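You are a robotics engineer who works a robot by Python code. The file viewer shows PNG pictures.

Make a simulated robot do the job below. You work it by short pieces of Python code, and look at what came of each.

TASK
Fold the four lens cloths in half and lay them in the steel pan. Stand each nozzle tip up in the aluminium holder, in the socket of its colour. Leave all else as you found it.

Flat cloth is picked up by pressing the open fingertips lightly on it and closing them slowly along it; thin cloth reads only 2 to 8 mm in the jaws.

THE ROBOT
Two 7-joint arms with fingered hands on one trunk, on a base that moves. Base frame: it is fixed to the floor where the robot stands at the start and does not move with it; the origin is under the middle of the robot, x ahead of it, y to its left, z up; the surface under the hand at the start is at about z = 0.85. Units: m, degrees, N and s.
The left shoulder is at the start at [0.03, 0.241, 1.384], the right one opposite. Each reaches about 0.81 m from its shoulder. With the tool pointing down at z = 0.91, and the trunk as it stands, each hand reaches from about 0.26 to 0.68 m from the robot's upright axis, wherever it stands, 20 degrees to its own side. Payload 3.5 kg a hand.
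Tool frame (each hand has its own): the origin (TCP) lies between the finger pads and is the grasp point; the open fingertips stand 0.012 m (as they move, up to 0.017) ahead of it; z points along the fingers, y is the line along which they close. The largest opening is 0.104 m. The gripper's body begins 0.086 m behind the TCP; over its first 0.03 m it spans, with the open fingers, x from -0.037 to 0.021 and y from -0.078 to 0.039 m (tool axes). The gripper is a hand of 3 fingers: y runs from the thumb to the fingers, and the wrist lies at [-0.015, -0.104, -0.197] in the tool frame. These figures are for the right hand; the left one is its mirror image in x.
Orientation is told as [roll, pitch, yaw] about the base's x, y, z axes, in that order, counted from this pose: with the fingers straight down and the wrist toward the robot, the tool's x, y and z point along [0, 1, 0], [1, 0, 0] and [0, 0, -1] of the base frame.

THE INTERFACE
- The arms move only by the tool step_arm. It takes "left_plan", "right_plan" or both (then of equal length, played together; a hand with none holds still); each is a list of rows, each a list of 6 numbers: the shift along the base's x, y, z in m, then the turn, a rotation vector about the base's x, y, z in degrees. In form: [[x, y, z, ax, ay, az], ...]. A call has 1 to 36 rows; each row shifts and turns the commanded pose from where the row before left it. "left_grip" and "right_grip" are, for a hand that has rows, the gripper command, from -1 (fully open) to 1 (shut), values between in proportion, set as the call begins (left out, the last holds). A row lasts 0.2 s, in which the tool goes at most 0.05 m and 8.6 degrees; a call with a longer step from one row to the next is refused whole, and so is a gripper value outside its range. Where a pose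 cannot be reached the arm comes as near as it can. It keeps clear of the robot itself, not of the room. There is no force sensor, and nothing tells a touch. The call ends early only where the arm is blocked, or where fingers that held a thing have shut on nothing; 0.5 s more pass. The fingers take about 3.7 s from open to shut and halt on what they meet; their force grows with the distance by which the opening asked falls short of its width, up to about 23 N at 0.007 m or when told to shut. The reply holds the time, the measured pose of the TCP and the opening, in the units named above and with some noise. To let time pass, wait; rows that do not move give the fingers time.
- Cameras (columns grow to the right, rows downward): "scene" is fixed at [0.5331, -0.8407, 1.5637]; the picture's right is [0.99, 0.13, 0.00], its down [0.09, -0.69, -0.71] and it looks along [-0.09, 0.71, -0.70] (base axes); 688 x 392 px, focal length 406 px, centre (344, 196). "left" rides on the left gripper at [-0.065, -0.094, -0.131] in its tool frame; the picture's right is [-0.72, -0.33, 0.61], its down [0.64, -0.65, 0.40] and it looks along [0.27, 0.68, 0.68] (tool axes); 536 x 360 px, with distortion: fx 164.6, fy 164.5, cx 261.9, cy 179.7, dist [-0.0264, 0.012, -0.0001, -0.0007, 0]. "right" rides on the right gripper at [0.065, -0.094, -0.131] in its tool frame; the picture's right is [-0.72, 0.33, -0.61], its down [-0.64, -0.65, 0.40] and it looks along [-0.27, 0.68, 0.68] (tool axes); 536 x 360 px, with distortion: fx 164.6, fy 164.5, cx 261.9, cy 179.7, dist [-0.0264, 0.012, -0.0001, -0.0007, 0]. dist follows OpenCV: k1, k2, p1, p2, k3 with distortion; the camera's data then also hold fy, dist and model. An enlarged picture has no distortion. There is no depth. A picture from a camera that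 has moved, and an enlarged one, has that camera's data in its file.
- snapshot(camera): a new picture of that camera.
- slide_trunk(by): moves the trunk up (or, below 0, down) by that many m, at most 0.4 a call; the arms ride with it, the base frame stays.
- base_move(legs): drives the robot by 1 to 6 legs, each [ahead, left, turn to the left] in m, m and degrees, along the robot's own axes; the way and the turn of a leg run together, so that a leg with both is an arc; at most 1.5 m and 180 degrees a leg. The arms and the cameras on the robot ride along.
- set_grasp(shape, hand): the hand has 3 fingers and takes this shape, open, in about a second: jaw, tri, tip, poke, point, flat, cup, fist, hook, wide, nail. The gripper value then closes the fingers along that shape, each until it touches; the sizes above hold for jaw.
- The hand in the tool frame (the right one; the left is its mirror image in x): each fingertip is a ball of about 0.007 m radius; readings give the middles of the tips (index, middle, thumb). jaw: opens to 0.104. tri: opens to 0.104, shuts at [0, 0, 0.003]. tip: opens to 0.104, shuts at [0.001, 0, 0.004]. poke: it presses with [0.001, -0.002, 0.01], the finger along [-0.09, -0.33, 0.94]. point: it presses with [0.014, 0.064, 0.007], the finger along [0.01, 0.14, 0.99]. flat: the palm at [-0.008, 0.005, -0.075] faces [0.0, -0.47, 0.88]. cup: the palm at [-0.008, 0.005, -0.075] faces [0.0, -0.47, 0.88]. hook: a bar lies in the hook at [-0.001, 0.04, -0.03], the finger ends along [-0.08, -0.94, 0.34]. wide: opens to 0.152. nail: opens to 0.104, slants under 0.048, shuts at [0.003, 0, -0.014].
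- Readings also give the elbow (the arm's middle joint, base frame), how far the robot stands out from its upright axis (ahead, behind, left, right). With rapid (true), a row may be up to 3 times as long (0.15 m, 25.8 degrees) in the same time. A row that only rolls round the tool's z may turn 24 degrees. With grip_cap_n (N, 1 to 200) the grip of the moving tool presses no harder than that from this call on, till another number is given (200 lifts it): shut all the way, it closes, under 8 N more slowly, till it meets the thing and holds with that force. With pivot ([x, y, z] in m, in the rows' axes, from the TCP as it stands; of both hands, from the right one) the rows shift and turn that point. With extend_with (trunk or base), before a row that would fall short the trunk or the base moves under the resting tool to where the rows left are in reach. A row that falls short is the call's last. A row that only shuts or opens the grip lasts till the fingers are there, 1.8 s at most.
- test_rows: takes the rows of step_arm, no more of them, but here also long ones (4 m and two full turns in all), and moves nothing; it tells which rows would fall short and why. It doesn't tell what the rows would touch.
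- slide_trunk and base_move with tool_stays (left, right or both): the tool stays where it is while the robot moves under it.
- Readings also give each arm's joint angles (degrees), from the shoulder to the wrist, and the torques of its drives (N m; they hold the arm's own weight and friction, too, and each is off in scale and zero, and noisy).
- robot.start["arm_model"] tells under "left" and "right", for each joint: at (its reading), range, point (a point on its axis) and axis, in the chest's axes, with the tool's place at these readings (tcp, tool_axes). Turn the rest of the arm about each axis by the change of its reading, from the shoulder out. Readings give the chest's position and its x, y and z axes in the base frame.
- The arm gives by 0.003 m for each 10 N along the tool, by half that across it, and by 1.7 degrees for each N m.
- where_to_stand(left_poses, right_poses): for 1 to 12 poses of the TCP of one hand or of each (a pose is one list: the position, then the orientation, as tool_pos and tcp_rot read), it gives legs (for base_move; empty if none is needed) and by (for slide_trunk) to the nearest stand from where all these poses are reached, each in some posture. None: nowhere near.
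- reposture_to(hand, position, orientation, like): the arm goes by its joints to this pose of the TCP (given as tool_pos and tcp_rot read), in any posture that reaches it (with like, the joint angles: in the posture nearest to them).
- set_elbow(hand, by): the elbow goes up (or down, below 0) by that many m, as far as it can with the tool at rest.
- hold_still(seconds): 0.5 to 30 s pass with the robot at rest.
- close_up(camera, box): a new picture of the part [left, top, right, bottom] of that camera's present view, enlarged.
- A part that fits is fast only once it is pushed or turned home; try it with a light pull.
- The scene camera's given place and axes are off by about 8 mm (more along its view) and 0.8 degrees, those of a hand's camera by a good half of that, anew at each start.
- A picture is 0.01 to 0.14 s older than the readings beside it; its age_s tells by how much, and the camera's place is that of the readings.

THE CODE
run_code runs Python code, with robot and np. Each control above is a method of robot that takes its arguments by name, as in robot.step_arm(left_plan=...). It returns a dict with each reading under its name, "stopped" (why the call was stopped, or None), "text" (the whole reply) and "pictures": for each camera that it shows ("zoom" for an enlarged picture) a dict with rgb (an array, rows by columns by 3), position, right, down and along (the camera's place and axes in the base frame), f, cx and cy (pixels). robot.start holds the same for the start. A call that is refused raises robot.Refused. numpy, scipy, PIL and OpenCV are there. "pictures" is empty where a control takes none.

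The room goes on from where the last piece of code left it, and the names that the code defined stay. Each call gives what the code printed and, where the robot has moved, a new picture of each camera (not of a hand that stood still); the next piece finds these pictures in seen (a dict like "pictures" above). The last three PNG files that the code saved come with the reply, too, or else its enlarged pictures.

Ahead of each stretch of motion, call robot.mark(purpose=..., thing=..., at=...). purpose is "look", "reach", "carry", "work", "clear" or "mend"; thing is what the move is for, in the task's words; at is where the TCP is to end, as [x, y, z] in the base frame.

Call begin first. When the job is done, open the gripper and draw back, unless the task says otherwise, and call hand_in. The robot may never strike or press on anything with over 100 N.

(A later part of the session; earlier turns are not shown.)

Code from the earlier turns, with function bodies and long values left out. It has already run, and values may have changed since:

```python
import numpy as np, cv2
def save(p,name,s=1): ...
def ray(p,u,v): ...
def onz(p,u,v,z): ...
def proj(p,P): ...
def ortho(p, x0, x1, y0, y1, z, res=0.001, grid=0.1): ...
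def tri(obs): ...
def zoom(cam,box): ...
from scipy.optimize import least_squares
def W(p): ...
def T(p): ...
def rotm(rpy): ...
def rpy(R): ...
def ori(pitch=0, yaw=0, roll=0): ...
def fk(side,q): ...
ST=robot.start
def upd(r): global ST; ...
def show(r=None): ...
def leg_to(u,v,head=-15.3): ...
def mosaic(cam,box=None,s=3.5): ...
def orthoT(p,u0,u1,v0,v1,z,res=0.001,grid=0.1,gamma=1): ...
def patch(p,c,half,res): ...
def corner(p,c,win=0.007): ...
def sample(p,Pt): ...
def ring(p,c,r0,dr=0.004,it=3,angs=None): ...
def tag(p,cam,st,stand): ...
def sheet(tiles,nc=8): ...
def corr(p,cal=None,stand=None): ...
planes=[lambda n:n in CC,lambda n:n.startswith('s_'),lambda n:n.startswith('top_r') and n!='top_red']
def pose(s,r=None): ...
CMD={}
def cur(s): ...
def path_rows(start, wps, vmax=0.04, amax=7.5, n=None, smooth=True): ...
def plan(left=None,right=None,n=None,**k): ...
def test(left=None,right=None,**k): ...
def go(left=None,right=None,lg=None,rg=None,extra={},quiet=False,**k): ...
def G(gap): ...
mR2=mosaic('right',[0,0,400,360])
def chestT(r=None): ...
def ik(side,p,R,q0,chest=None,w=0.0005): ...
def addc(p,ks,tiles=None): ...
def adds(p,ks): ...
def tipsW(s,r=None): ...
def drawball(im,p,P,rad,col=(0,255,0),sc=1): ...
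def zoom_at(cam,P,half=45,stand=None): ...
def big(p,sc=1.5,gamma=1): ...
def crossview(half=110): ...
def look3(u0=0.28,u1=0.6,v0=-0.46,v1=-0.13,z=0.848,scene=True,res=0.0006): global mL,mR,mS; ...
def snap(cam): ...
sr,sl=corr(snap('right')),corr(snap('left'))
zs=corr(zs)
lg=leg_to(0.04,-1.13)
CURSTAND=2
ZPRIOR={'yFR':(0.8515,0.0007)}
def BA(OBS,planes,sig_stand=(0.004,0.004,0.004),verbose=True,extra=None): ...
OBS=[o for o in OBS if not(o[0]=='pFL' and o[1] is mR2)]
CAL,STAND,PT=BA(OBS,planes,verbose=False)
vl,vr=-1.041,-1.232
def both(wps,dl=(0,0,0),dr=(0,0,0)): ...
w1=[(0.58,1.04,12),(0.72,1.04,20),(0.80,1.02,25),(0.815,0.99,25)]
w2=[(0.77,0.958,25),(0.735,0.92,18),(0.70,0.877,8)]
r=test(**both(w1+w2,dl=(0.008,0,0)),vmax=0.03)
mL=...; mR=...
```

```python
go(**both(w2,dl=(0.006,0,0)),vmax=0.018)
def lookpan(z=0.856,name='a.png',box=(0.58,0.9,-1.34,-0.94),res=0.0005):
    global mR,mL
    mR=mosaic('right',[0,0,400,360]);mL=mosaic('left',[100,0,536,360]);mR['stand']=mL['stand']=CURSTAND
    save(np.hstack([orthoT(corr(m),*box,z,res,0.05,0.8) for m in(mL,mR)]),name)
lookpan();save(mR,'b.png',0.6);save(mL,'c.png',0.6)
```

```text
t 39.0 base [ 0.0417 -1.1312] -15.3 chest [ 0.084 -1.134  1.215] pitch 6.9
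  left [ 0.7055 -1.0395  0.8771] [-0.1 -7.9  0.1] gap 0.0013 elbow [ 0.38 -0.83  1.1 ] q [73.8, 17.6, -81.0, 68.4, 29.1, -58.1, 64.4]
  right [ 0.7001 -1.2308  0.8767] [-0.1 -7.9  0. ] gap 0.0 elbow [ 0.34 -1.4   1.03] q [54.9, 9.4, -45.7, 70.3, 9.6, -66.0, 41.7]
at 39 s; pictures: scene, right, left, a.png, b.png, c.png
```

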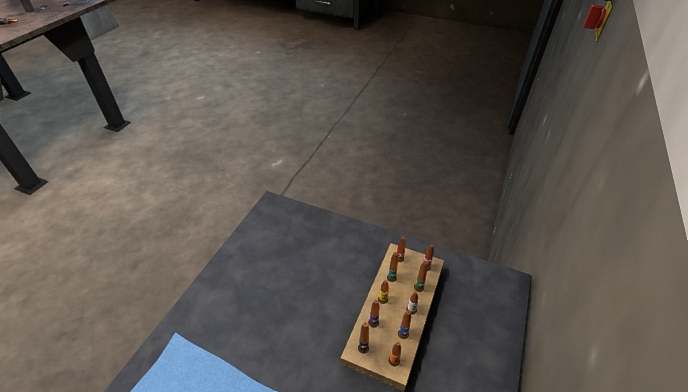

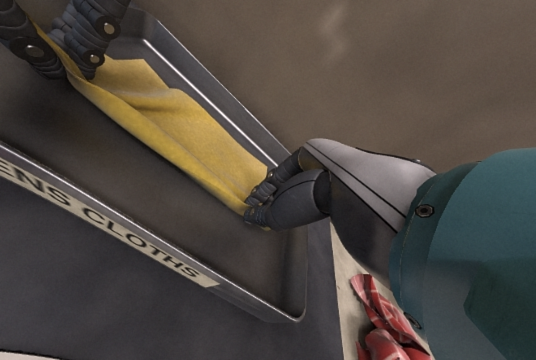

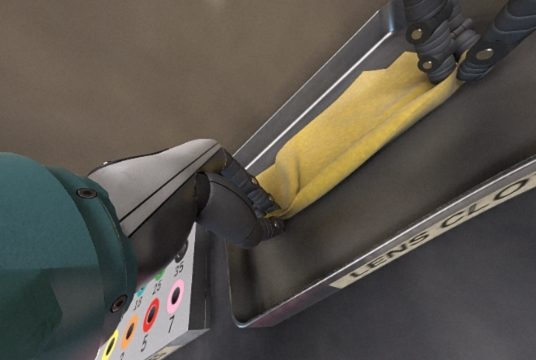

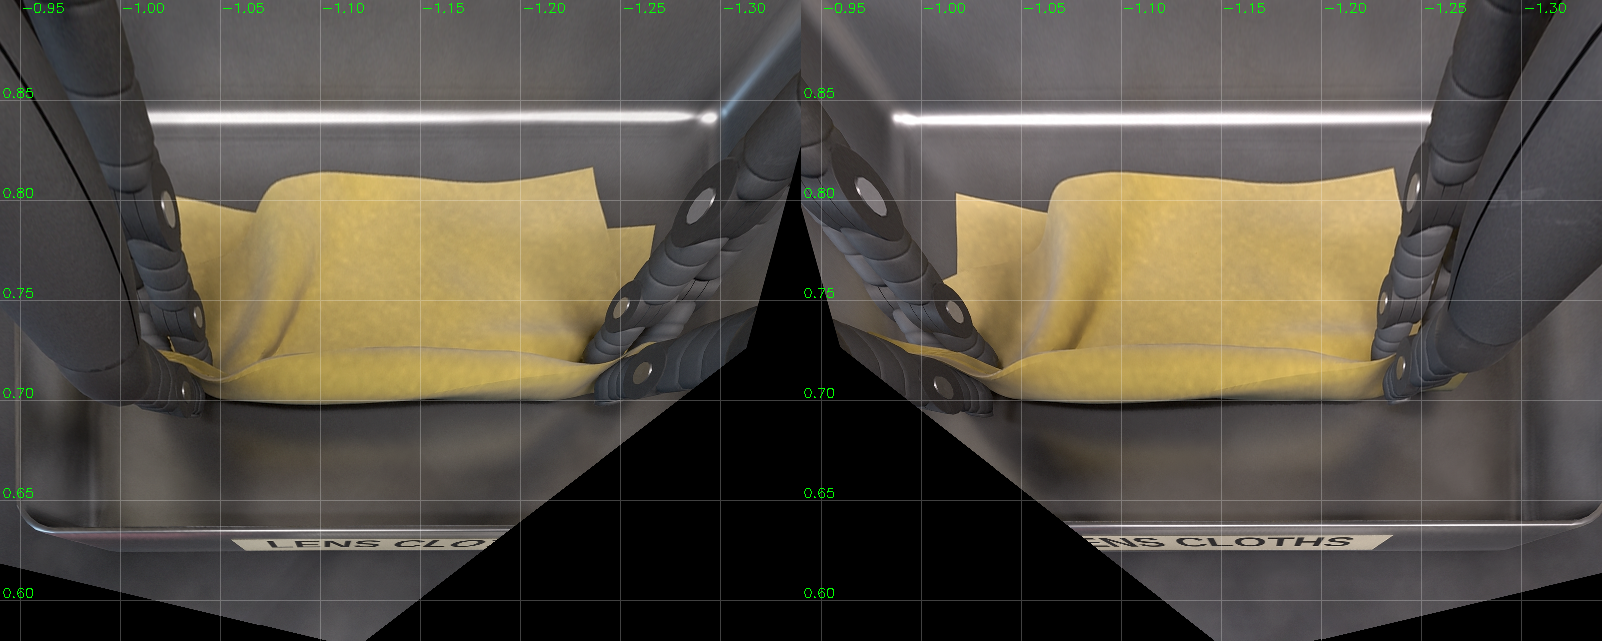

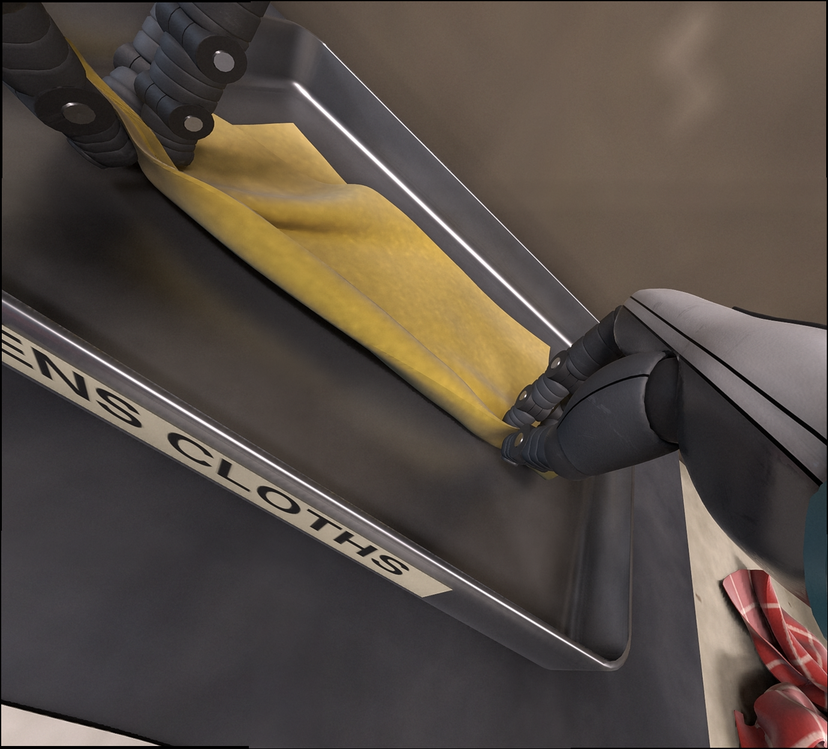

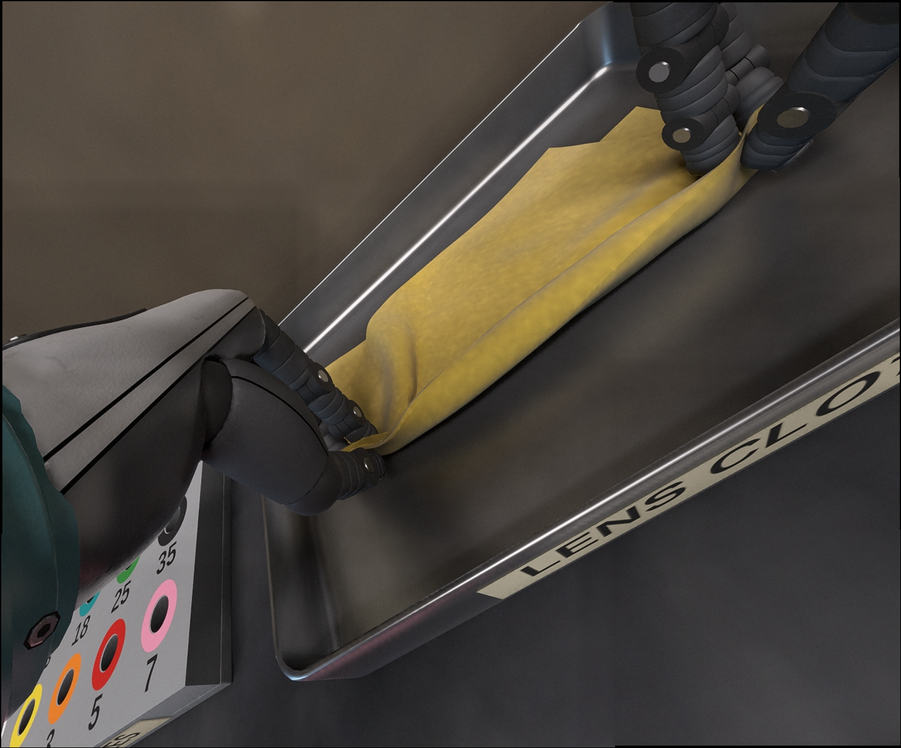

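```python
robot.mark(purpose='clear',thing='yellow lens cloth',at=list(W([0.685,vr,0.94])))
go(**both([(0.70,0.878,7)],dl=(0.006,0,0)),n=3,lg=G(0.025),rg=G(0.025),extra=dict(grip_cap_n=200),quiet=True)
go(**both([(0.692,0.895,5),(0.675,0.915,5),(0.67,0.945,5)],dl=(0.006,0,0)),vmax=0.018)
lookpan();save(mR,'b.png',0.6);save(mL,'c.png',0.6)
```

```text
t 41.5 base [ 0.0416 -1.1312] -15.3 chest [ 0.084 -1.134  1.214] pitch 6.9
  left [ 0.6757 -1.039   0.9451] [ 0.1 -5.   0.1] gap 0.0236 elbow [ 0.38 -0.8   1.13] q [79.6, 22.6, -78.8, 82.1, 36.7, -70.8, 63.7]
  right [ 0.6693 -1.2309  0.9453] [-0.1 -5.   0.1] gap 0.0229 elbow [ 0.35 -1.42  1.04] q [58.0, 12.4, -44.0, 84.2, 15.4, -82.4, 41.1]
at 41 s; pictures: scene, right, left, a.png, b.png, c.png
```

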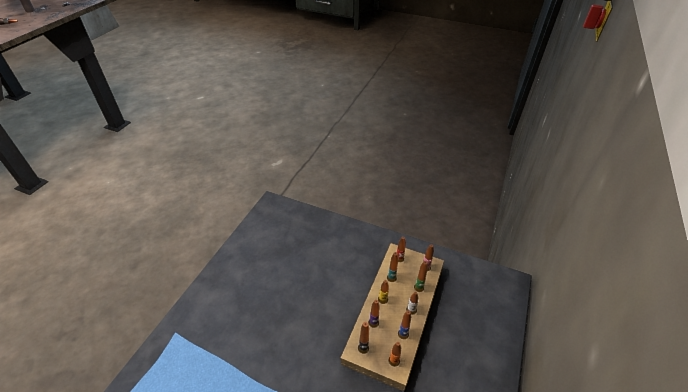

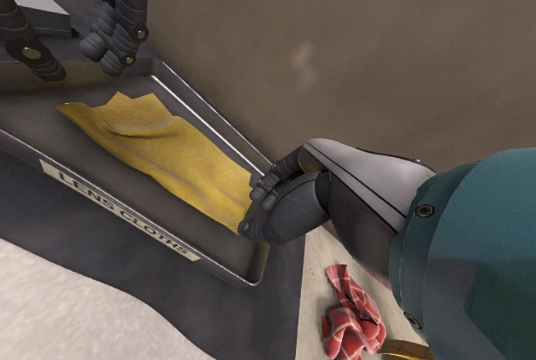

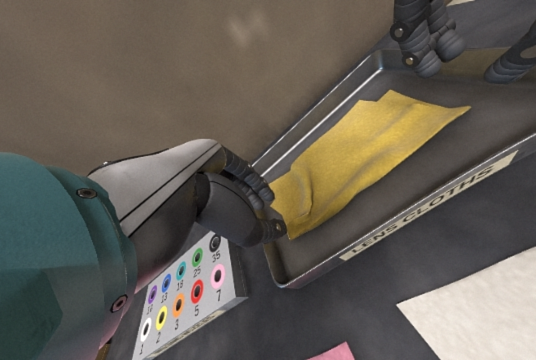

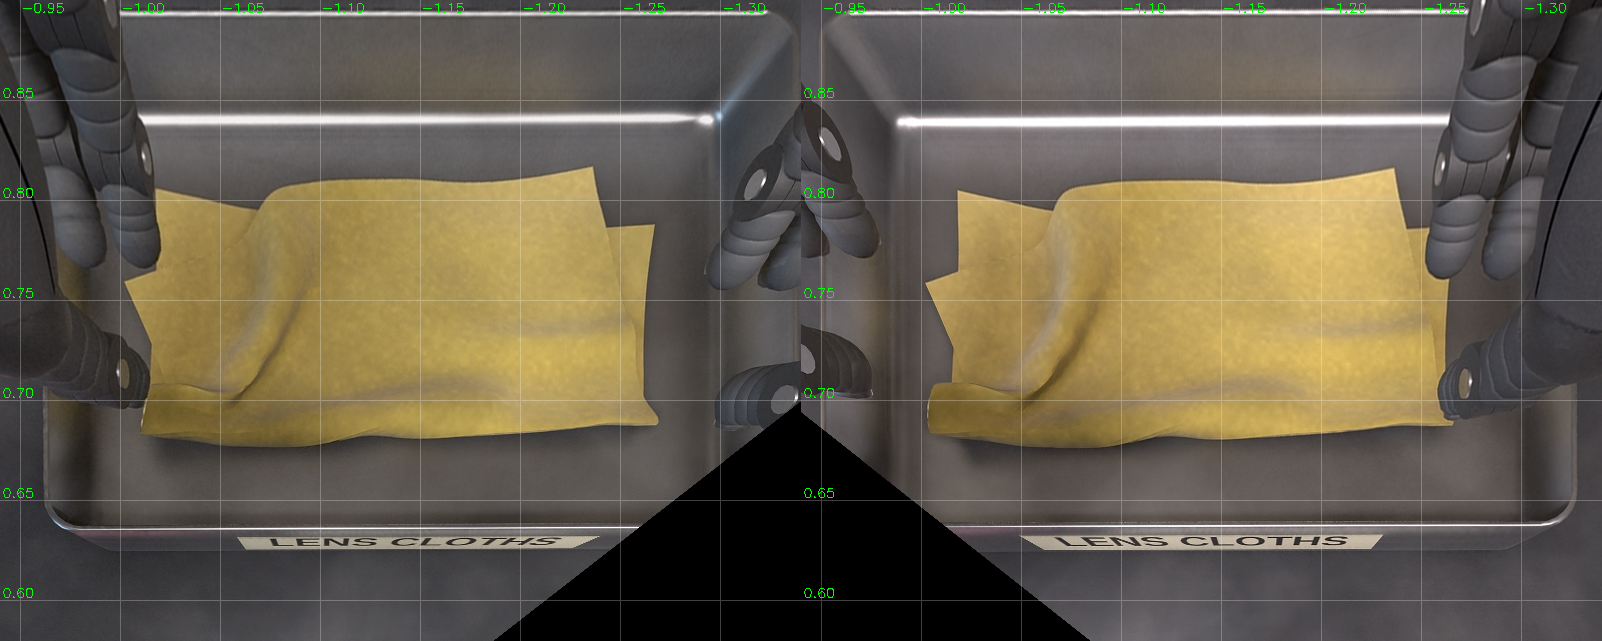

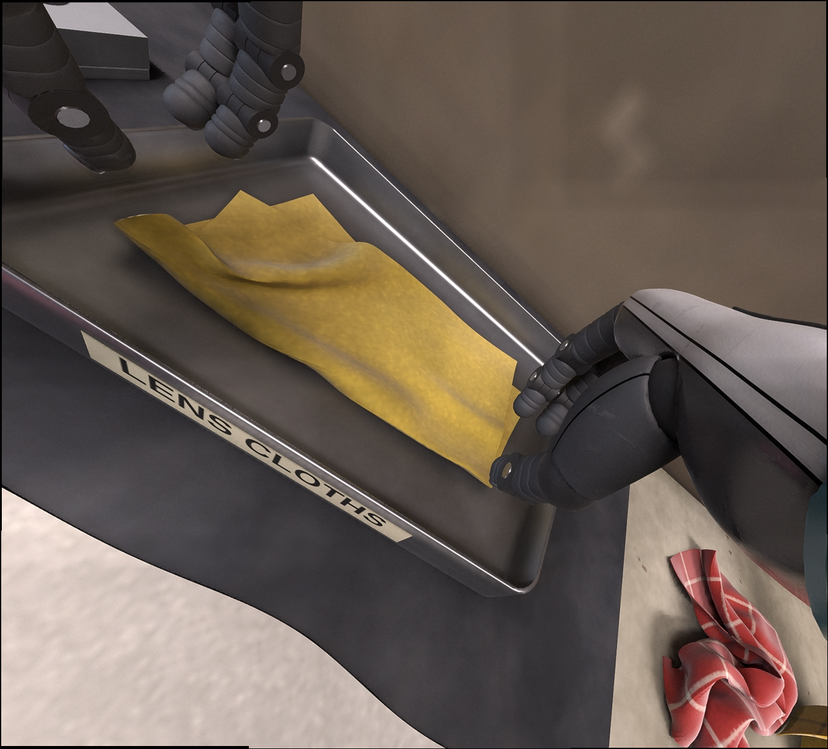

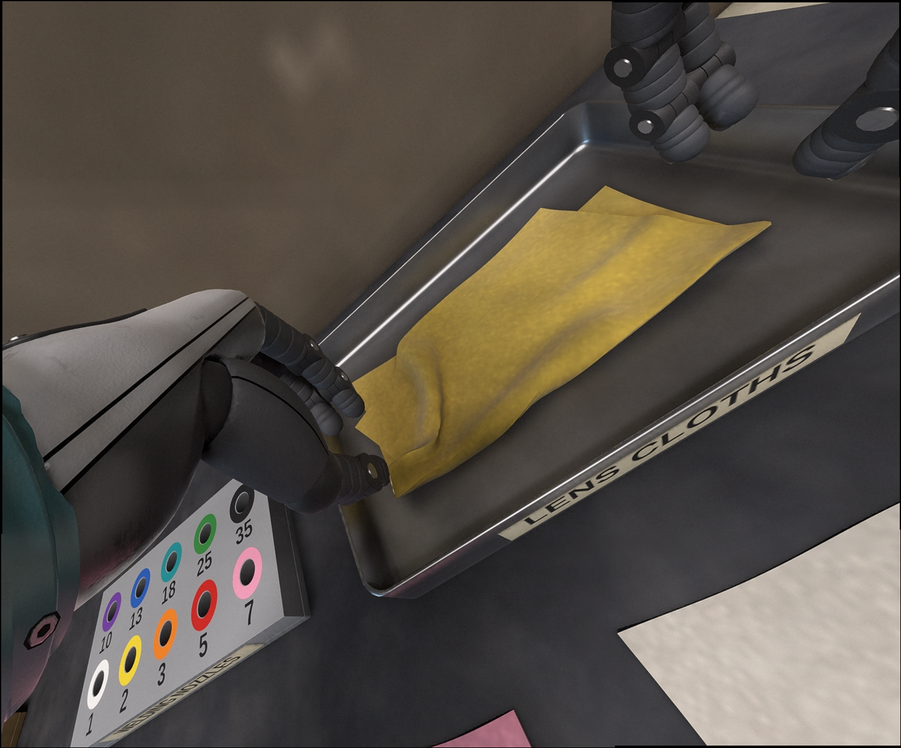

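```python
L=[([0.74,-1.03,0.90],ori(18)),([0.7505,-1.028,0.882],ori(20)),([0.7505,-1.028,0.8675],ori(20))]
R_=[([0.785,-1.222,0.90],ori(18)),([0.798,-1.22,0.882],ori(20)),([0.798,-1.22,0.8665],ori(20))]
r=test(left=L,right=R_,vmax=0.02)
if 'every row is in reach' in r['text']:
    robot.mark(purpose='mend',thing='yellow lens cloth',at=list(W([0.798,-1.22,0.8665])))
    CMD.clear();go(left=L,right=R_,vmax=0.02,lg=G(0.004),rg=G(0.004))
    print(ST['left_fingertips'],ST['right_fingertips']);print(ST['left_joint torques'],ST['right_joint torques'])
    print([T(P).round(4) for s in('left','right') for P in tipsW(s)])
    crossview(110)
```

```text
10 rows: every row is in reach
left fingertips at the last pose, as now bent (base frame): [[0.47, -1.199, 0.87], [0.474, -1.183, 0.87], [0.435, -1.184, 0.858]]
right fingertips at the last pose, as now bent (base frame): [[0.468, -1.386, 0.869], [0.463, -1.402, 0.869], [0.43, -1.382, 0.857]]
t 44.1 base [ 0.0416 -1.1312] -15.3 chest [ 0.083 -1.134  1.215] pitch 6.8
  left [ 0.7501 -1.0294  0.8703] [ -0.2 -19.9  -0.4] gap 0.0038 elbow [ 0.37 -0.84  1.08] q [70.5, 15.3, -80.7, 59.5, 12.9, -45.8, 71.8]
  right [ 0.7985 -1.2194  0.8686] [  0.1 -20.1   0.1] gap 0.0052 elbow [ 0.38 -1.32  1.1 ] q [71.5, -6.7, -55.0, 18.4, 5.3, -28.1, 50.5]
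[[-0.0063, 0.0093, 0.0037], [0.0111, 0.0087, 0.0037], [0.0004, -0.0081, 0.0024]] [[0.0058, 0.009, 0.0043], [-0.011, 0.0093, 0.0042], [-0.0003, -0.0072, 0.0013]]
[13.33, -0.84, 4.0, 1.64, -0.04, 0.05, -0.11] [13.2, -2.13, 1.83, 2.81, -0.07, 0.15, -0.11]
[array([ 0.7601, -1.0357,  0.87  ]), array([ 0.7596, -1.0183,  0.8697]), array([ 0.7433, -1.0289,  0.8653]), array([ 0.8084, -1.2136,  0.8677]), array([ 0.8087, -1.2304,  0.8678]), array([ 0.7922, -1.2197,  0.8649])]
at 44 s; pictures: scene, right, left, a.png
```

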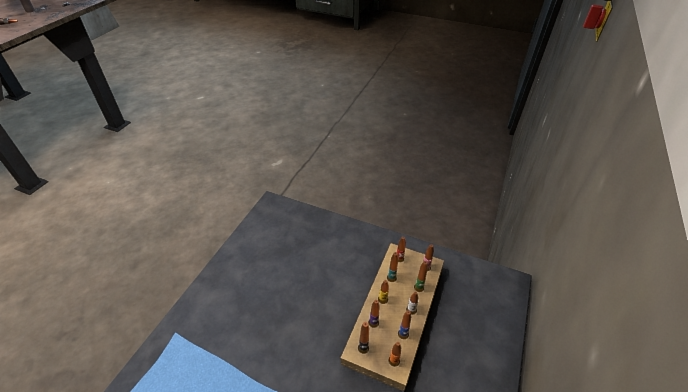

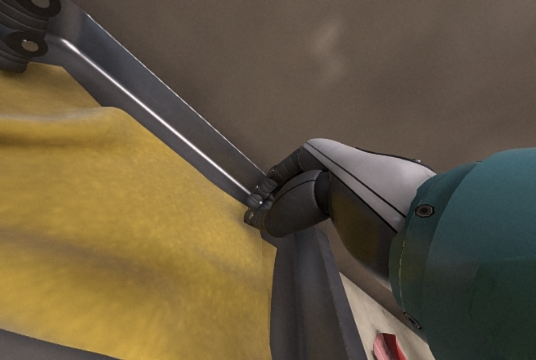

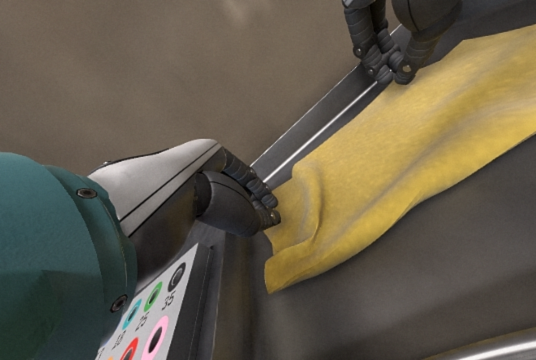

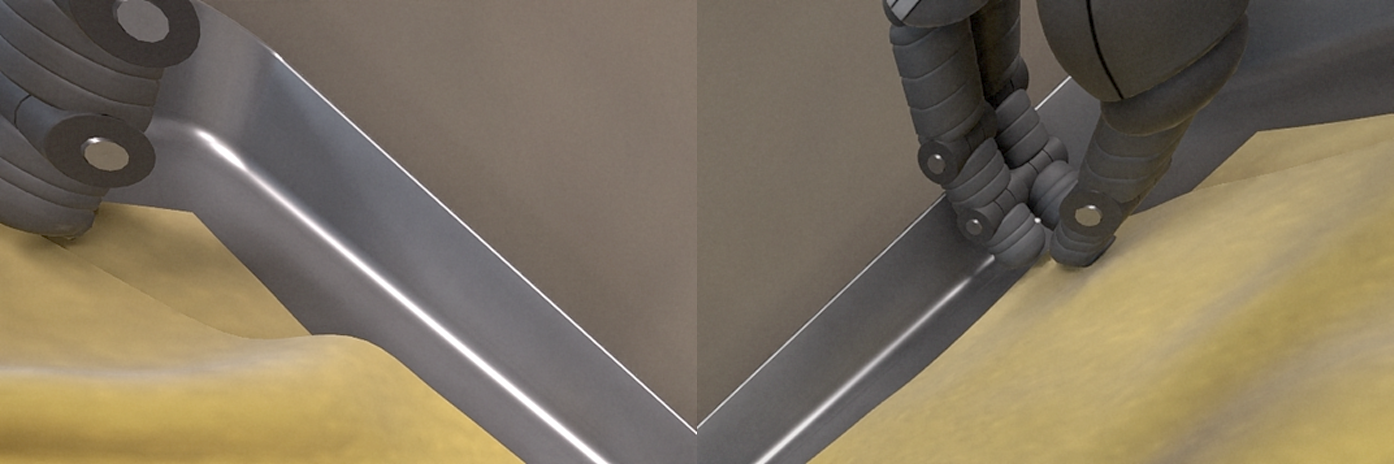

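```python
go(left=[([0.7505,-1.028,0.869],ori(20)),([0.772,-1.030,0.869],ori(20))],right=[([0.798,-1.22,0.8675],ori(20)),([0.795,-1.235,0.8675],ori(20))],n=5)
print([T(P).round(4) for s in('left','right') for P in tipsW(s)])
lookpan(0.857);save(mR,'b.png',0.6);save(mL,'c.png',0.6)
```

```text
t 45.6 base [ 0.0416 -1.1312] -15.3 chest [ 0.083 -1.133  1.214] pitch 6.9
  left [ 0.7714 -1.0314  0.8718] [ -0.2 -19.8  -0.3] gap 0.004 elbow [ 0.38 -0.87  1.09] q [72.2, 10.6, -80.3, 49.3, 15.8, -40.9, 68.3]
  right [ 0.7957 -1.2331  0.8703] [  0.2 -20.1   0.1] gap 0.0043 elbow [ 0.38 -1.35  1.09] q [69.6, -0.1, -60.5, 30.1, 9.1, -33.0, 52.8]
[array([ 0.7814, -1.0378,  0.8715]), array([ 0.7809, -1.0204,  0.8712]), array([ 0.7631, -1.0313,  0.8658]), array([ 0.8056, -1.2273,  0.8694]), array([ 0.8059, -1.2441,  0.8695]), array([ 0.7881, -1.233 ,  0.8639])]
at 46 s; pictures: scene, right, left, a.png, b.png, c.png
```

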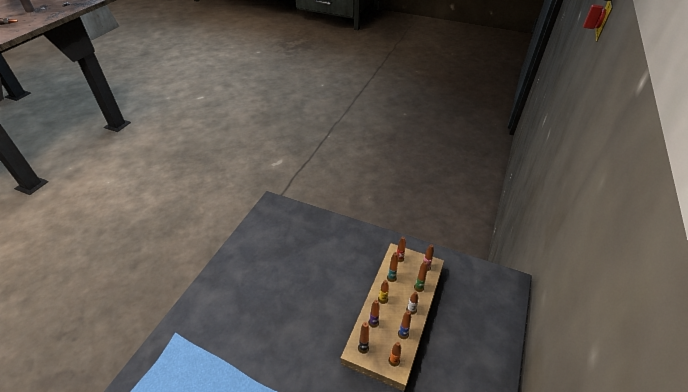

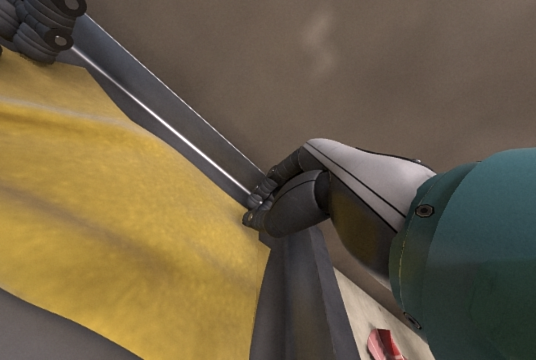

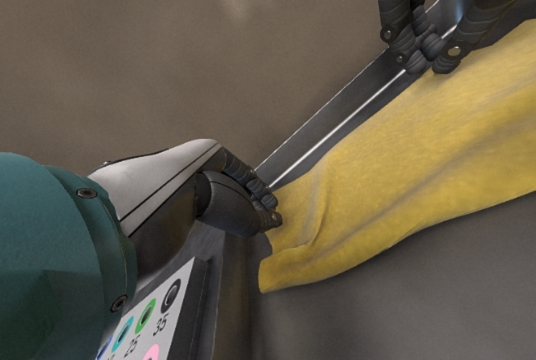

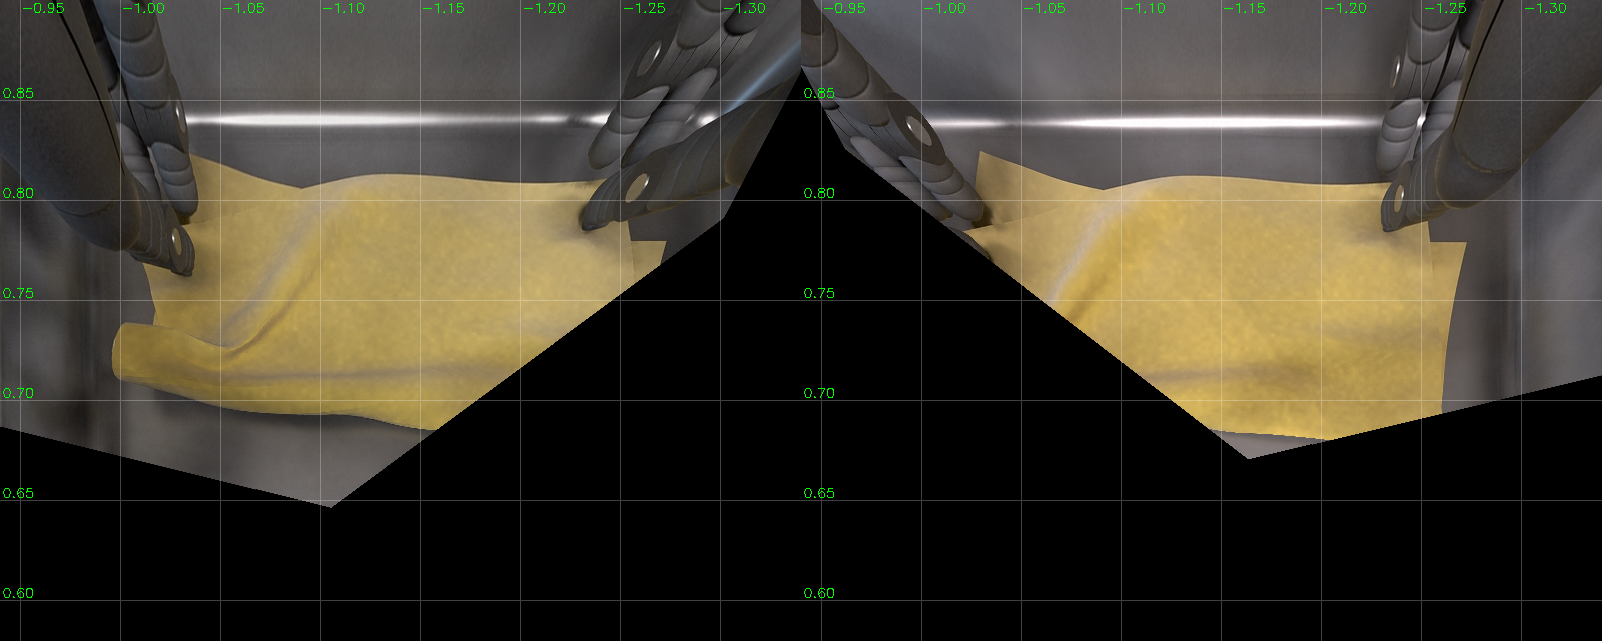

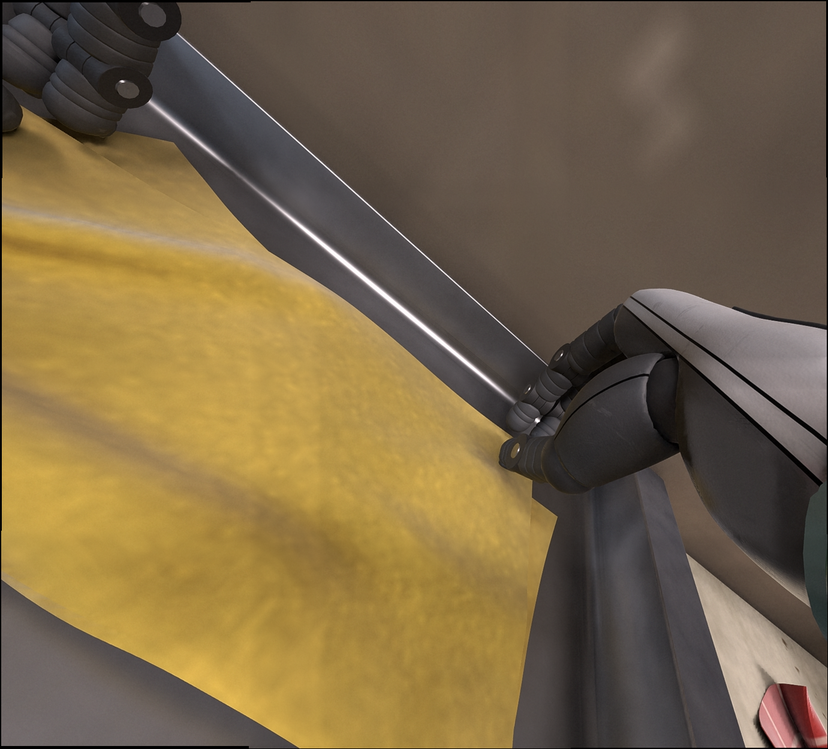

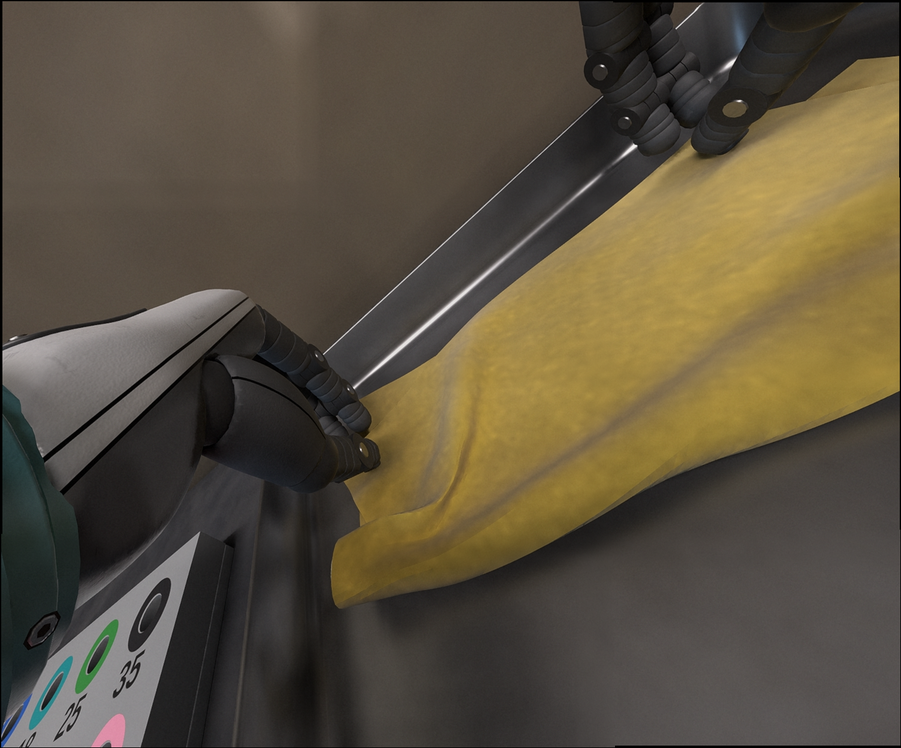

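```python
go(left=[([0.755,-1.036,0.8697],ori(20))],right=[([0.793,-1.252,0.868],ori(20))],n=5)
go(left=[([0.755,-1.036,0.885],ori(20)),([0.745,-1.025,0.915],ori(17))],right=[([0.793,-1.252,0.885],ori(20)),([0.765,-1.24,0.925],ori(17))],n=4)
lookpan(0.857);save(mR,'b.png',0.6);save(mL,'c.png',0.6)
```

```text
t 47.1 base [ 0.0417 -1.1312] -15.3 chest [ 0.083 -1.133  1.215] pitch 6.9
  left [ 0.7548 -1.0378  0.8713] [ -0.3 -19.8  -0.3] gap 0.005 elbow [ 0.38 -0.85  1.09] q [71.8, 13.3, -82.2, 56.8, 14.0, -45.2, 72.5]
  right [ 0.794  -1.2489  0.8705] [  0.4 -20.1   0. ] gap 0.0043 elbow [ 0.38 -1.37  1.08] q [68.2, 3.7, -60.1, 35.5, 10.1, -34.5, 51.9]
t 48.3 base [ 0.0416 -1.1312] -15.3 chest [ 0.084 -1.134  1.215] pitch 6.9
  left [ 0.7444 -1.026   0.9152] [ -0.2 -17.1  -0.2] gap 0.005 elbow [ 0.38 -0.82  1.11] q [75.4, 18.7, -80.0, 67.1, 21.9, -52.9, 66.6]
  right [ 0.7656 -1.2402  0.9248] [ -0.  -17.2  -0.1] gap 0.0038 elbow [ 0.37 -1.41  1.08] q [67.6, 10.9, -58.0, 58.6, 14.1, -53.6, 49.5]
at 48 s; pictures: scene, right, left, a.png, b.png, c.png
```

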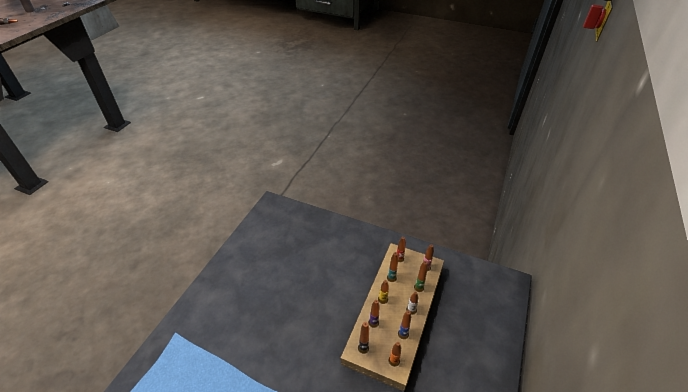

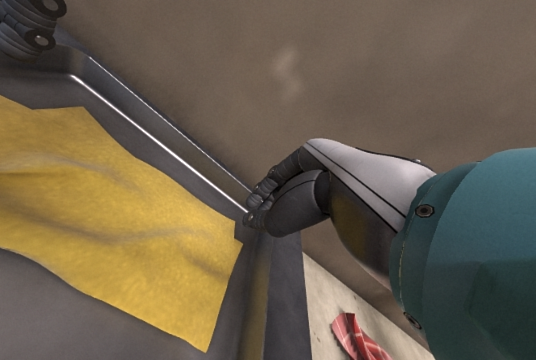

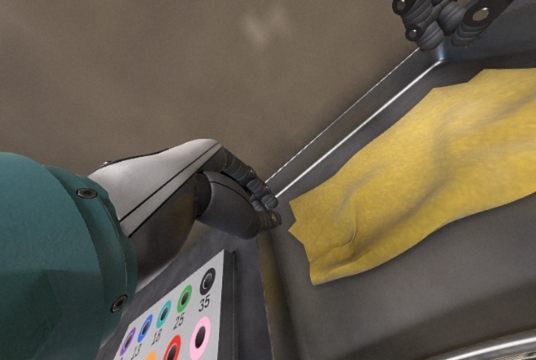

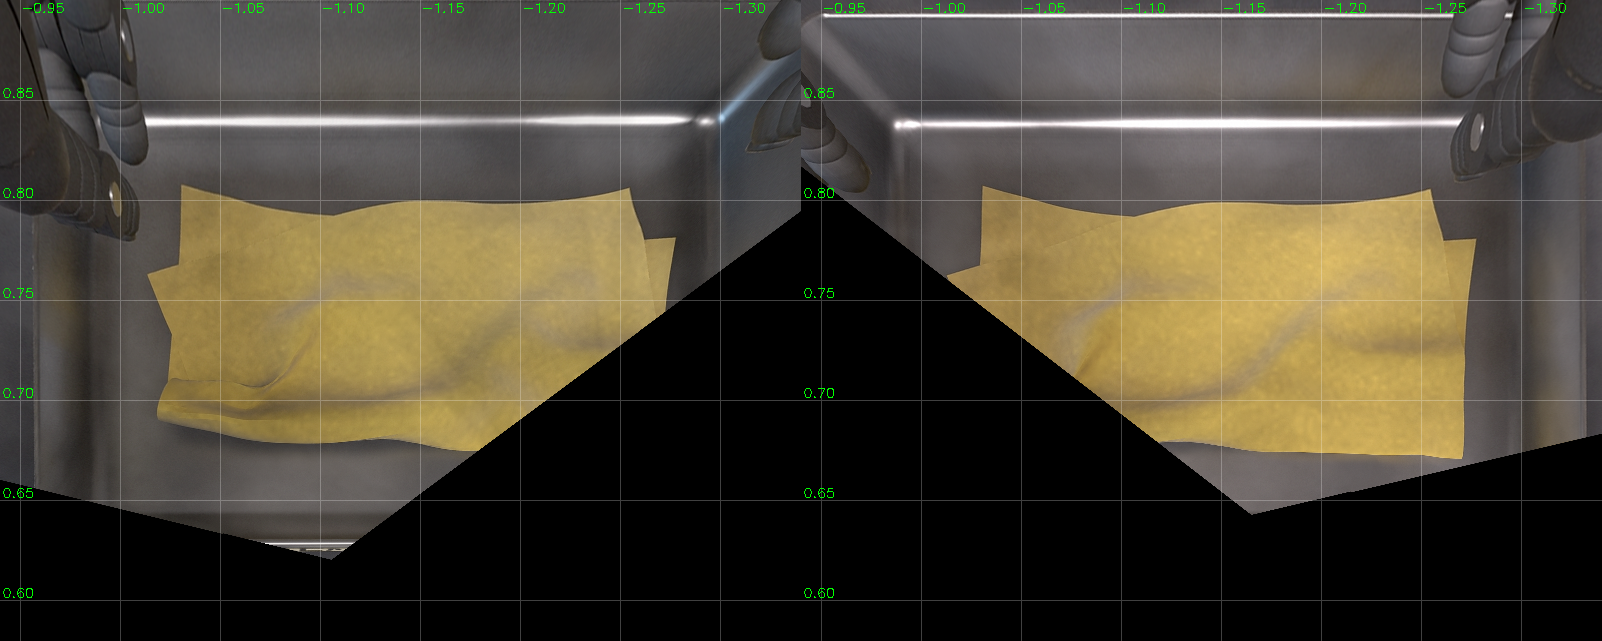

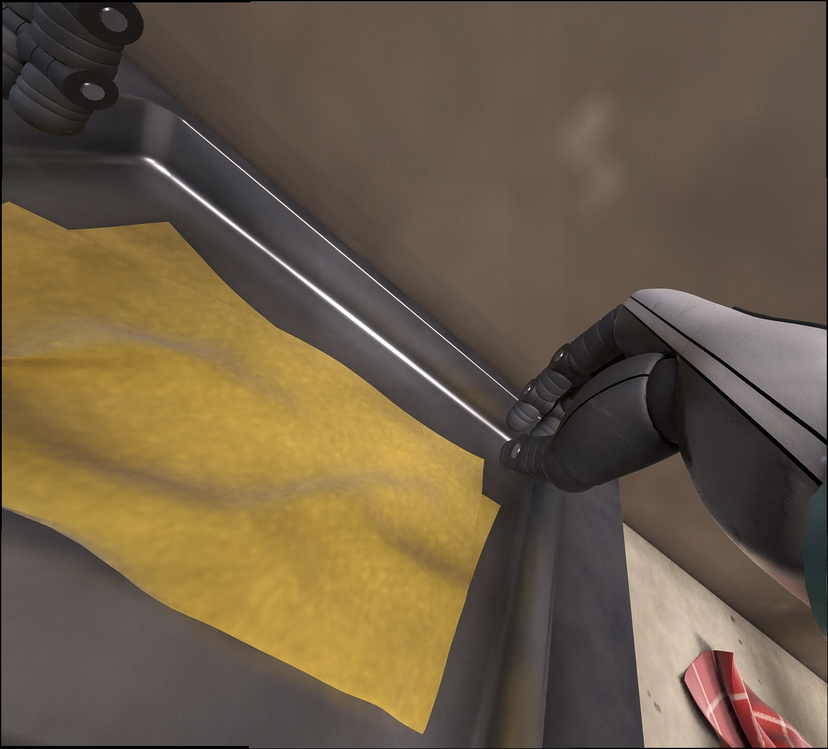

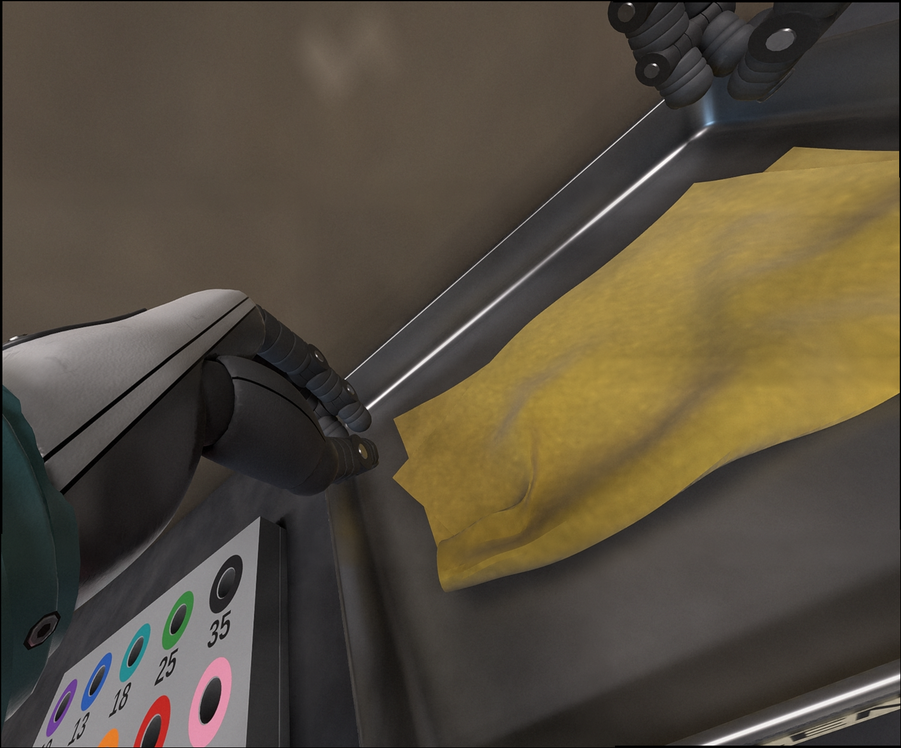

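```python
robot.mark(purpose='mend',thing='yellow lens cloth',at=list(W([0.797,-1.02,0.868])))
CMD.clear()
go(left=[([0.7645,-1.0205,0.885],ori(20)),([0.7645,-1.0205,0.868],ori(20))],n=5)
print([T(P).round(4) for P in tipsW('left')])
go(left=[([0.797,-1.0195,0.8682],ori(20))],n=6)
print([T(P).round(4) for P in tipsW('left')])
lookpan(0.857);save(mL,'c.png',0.6)
```

```text
t 49.6 base [ 0.0417 -1.1312] -15.3 chest [ 0.084 -1.134  1.215] pitch 6.9
  left [ 0.7645 -1.0206  0.8699] [ -0.1 -19.8   0.3] gap 0.0052 elbow [ 0.38 -0.85  1.09] q [71.2, 13.6, -79.9, 53.9, 14.3, -42.9, 69.7]
  right [ 0.7655 -1.2399  0.9252] [  0.  -17.2   0. ] gap 0.0038 elbow [ 0.37 -1.41  1.08] q [67.7, 10.9, -58.0, 58.5, 14.2, -53.6, 49.4]
[array([ 0.7745, -1.0269,  0.8696]), array([ 0.7739, -1.0095,  0.8693]), array([ 0.7564, -1.0208,  0.8654])]
t 51.1 base [ 0.0417 -1.1312] -15.3 chest [ 0.084 -1.134  1.215] pitch 6.9
  left [ 0.7966 -1.0198  0.8709] [ -0.3 -19.8   0.3] gap 0.0049 elbow [ 0.39 -0.9   1.1 ] q [73.9, 4.6, -79.0, 33.3, 20.6, -32.6, 61.7]
  right [ 0.7654 -1.24    0.9251] [  0.  -17.2   0. ] gap 0.0038 elbow [ 0.37 -1.41  1.08] q [67.7, 10.9, -58.0, 58.5, 14.1, -53.6, 49.4]
[array([ 0.8067, -1.0261,  0.8706]), array([ 0.806 , -1.0087,  0.8703]), array([ 0.7885, -1.0203,  0.8647])]
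at 51 s; pictures: scene, left, a.png, c.png
```

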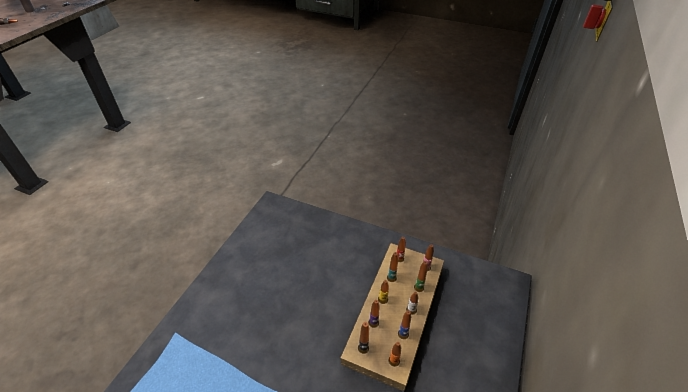

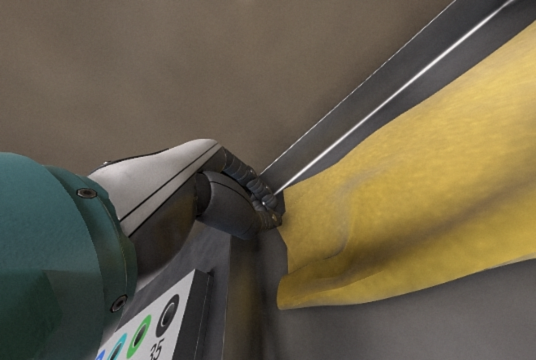

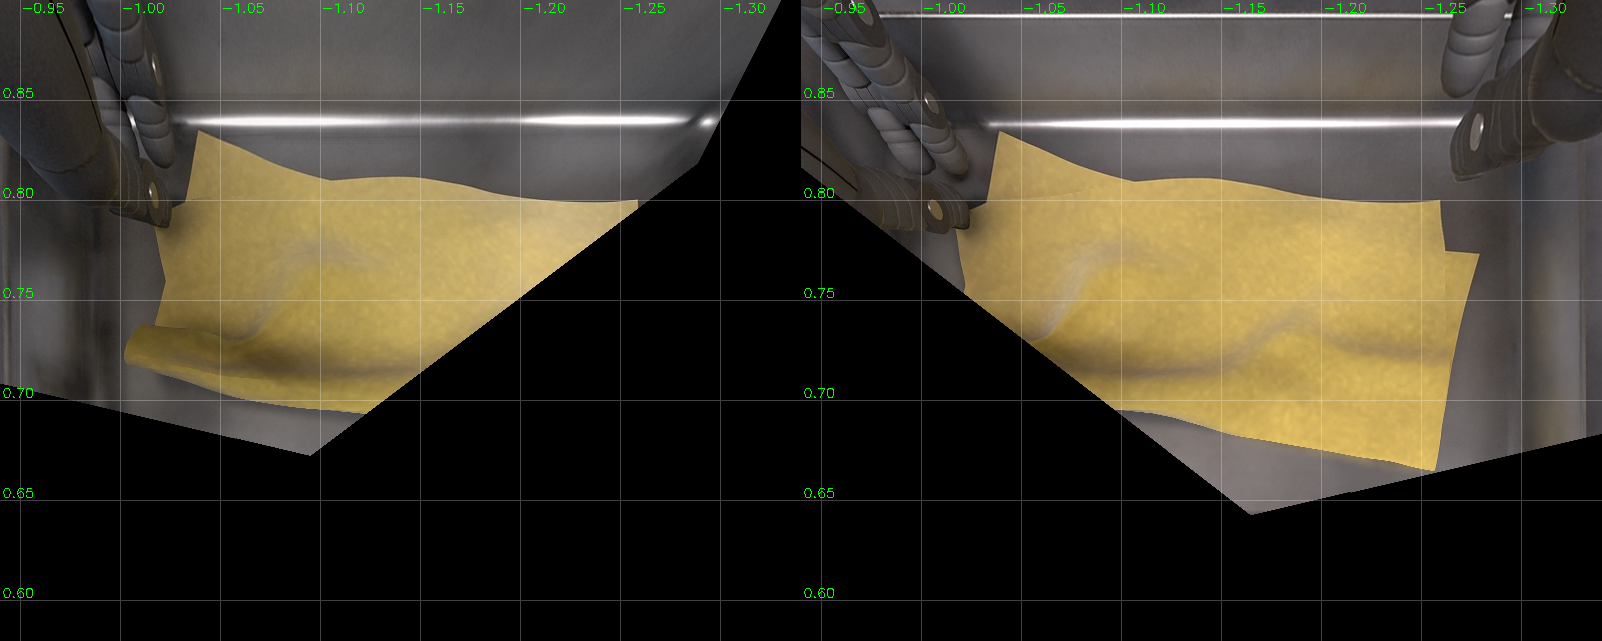

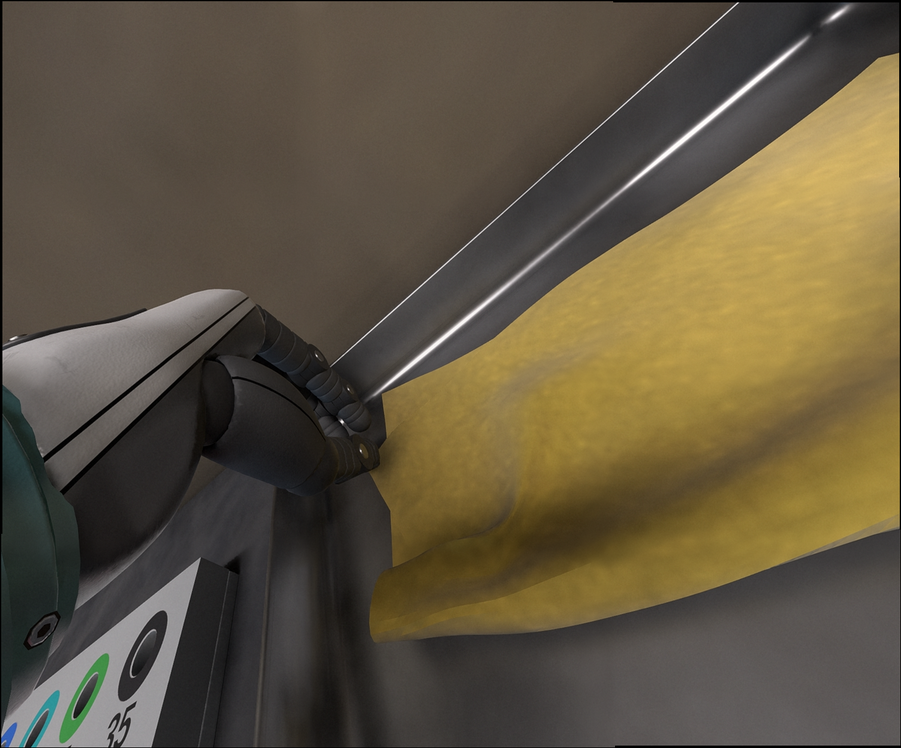

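```python
go(left=[([0.757,-1.021,0.8688],ori(20))],n=6,quiet=True)
r=test(left=[([0.757,-1.021,0.885],ori(20)),([0.768,-1.03,0.885],ori(2,-18)),([0.768,-1.03,0.868],ori(2,-18)),([0.783,-1.035,0.868],ori(2,-18))])
lookpan(0.857)
```

```text
6 rows: left hand would fall short: row 6 (row 6: the arm is stretched; short by 0.019 m and 0.0 degrees; the last pose is in reach with the trunk moved by -0.15 m; with extend_with the robot looks for a place from which the rows are in reach)
left fingertips at the last pose, as now bent (base frame): [[0.487, -1.215, 0.864], [0.496, -1.201, 0.864], [0.474, -1.2, 0.864]]
at 53 s; pictures: scene, left, a.png
```

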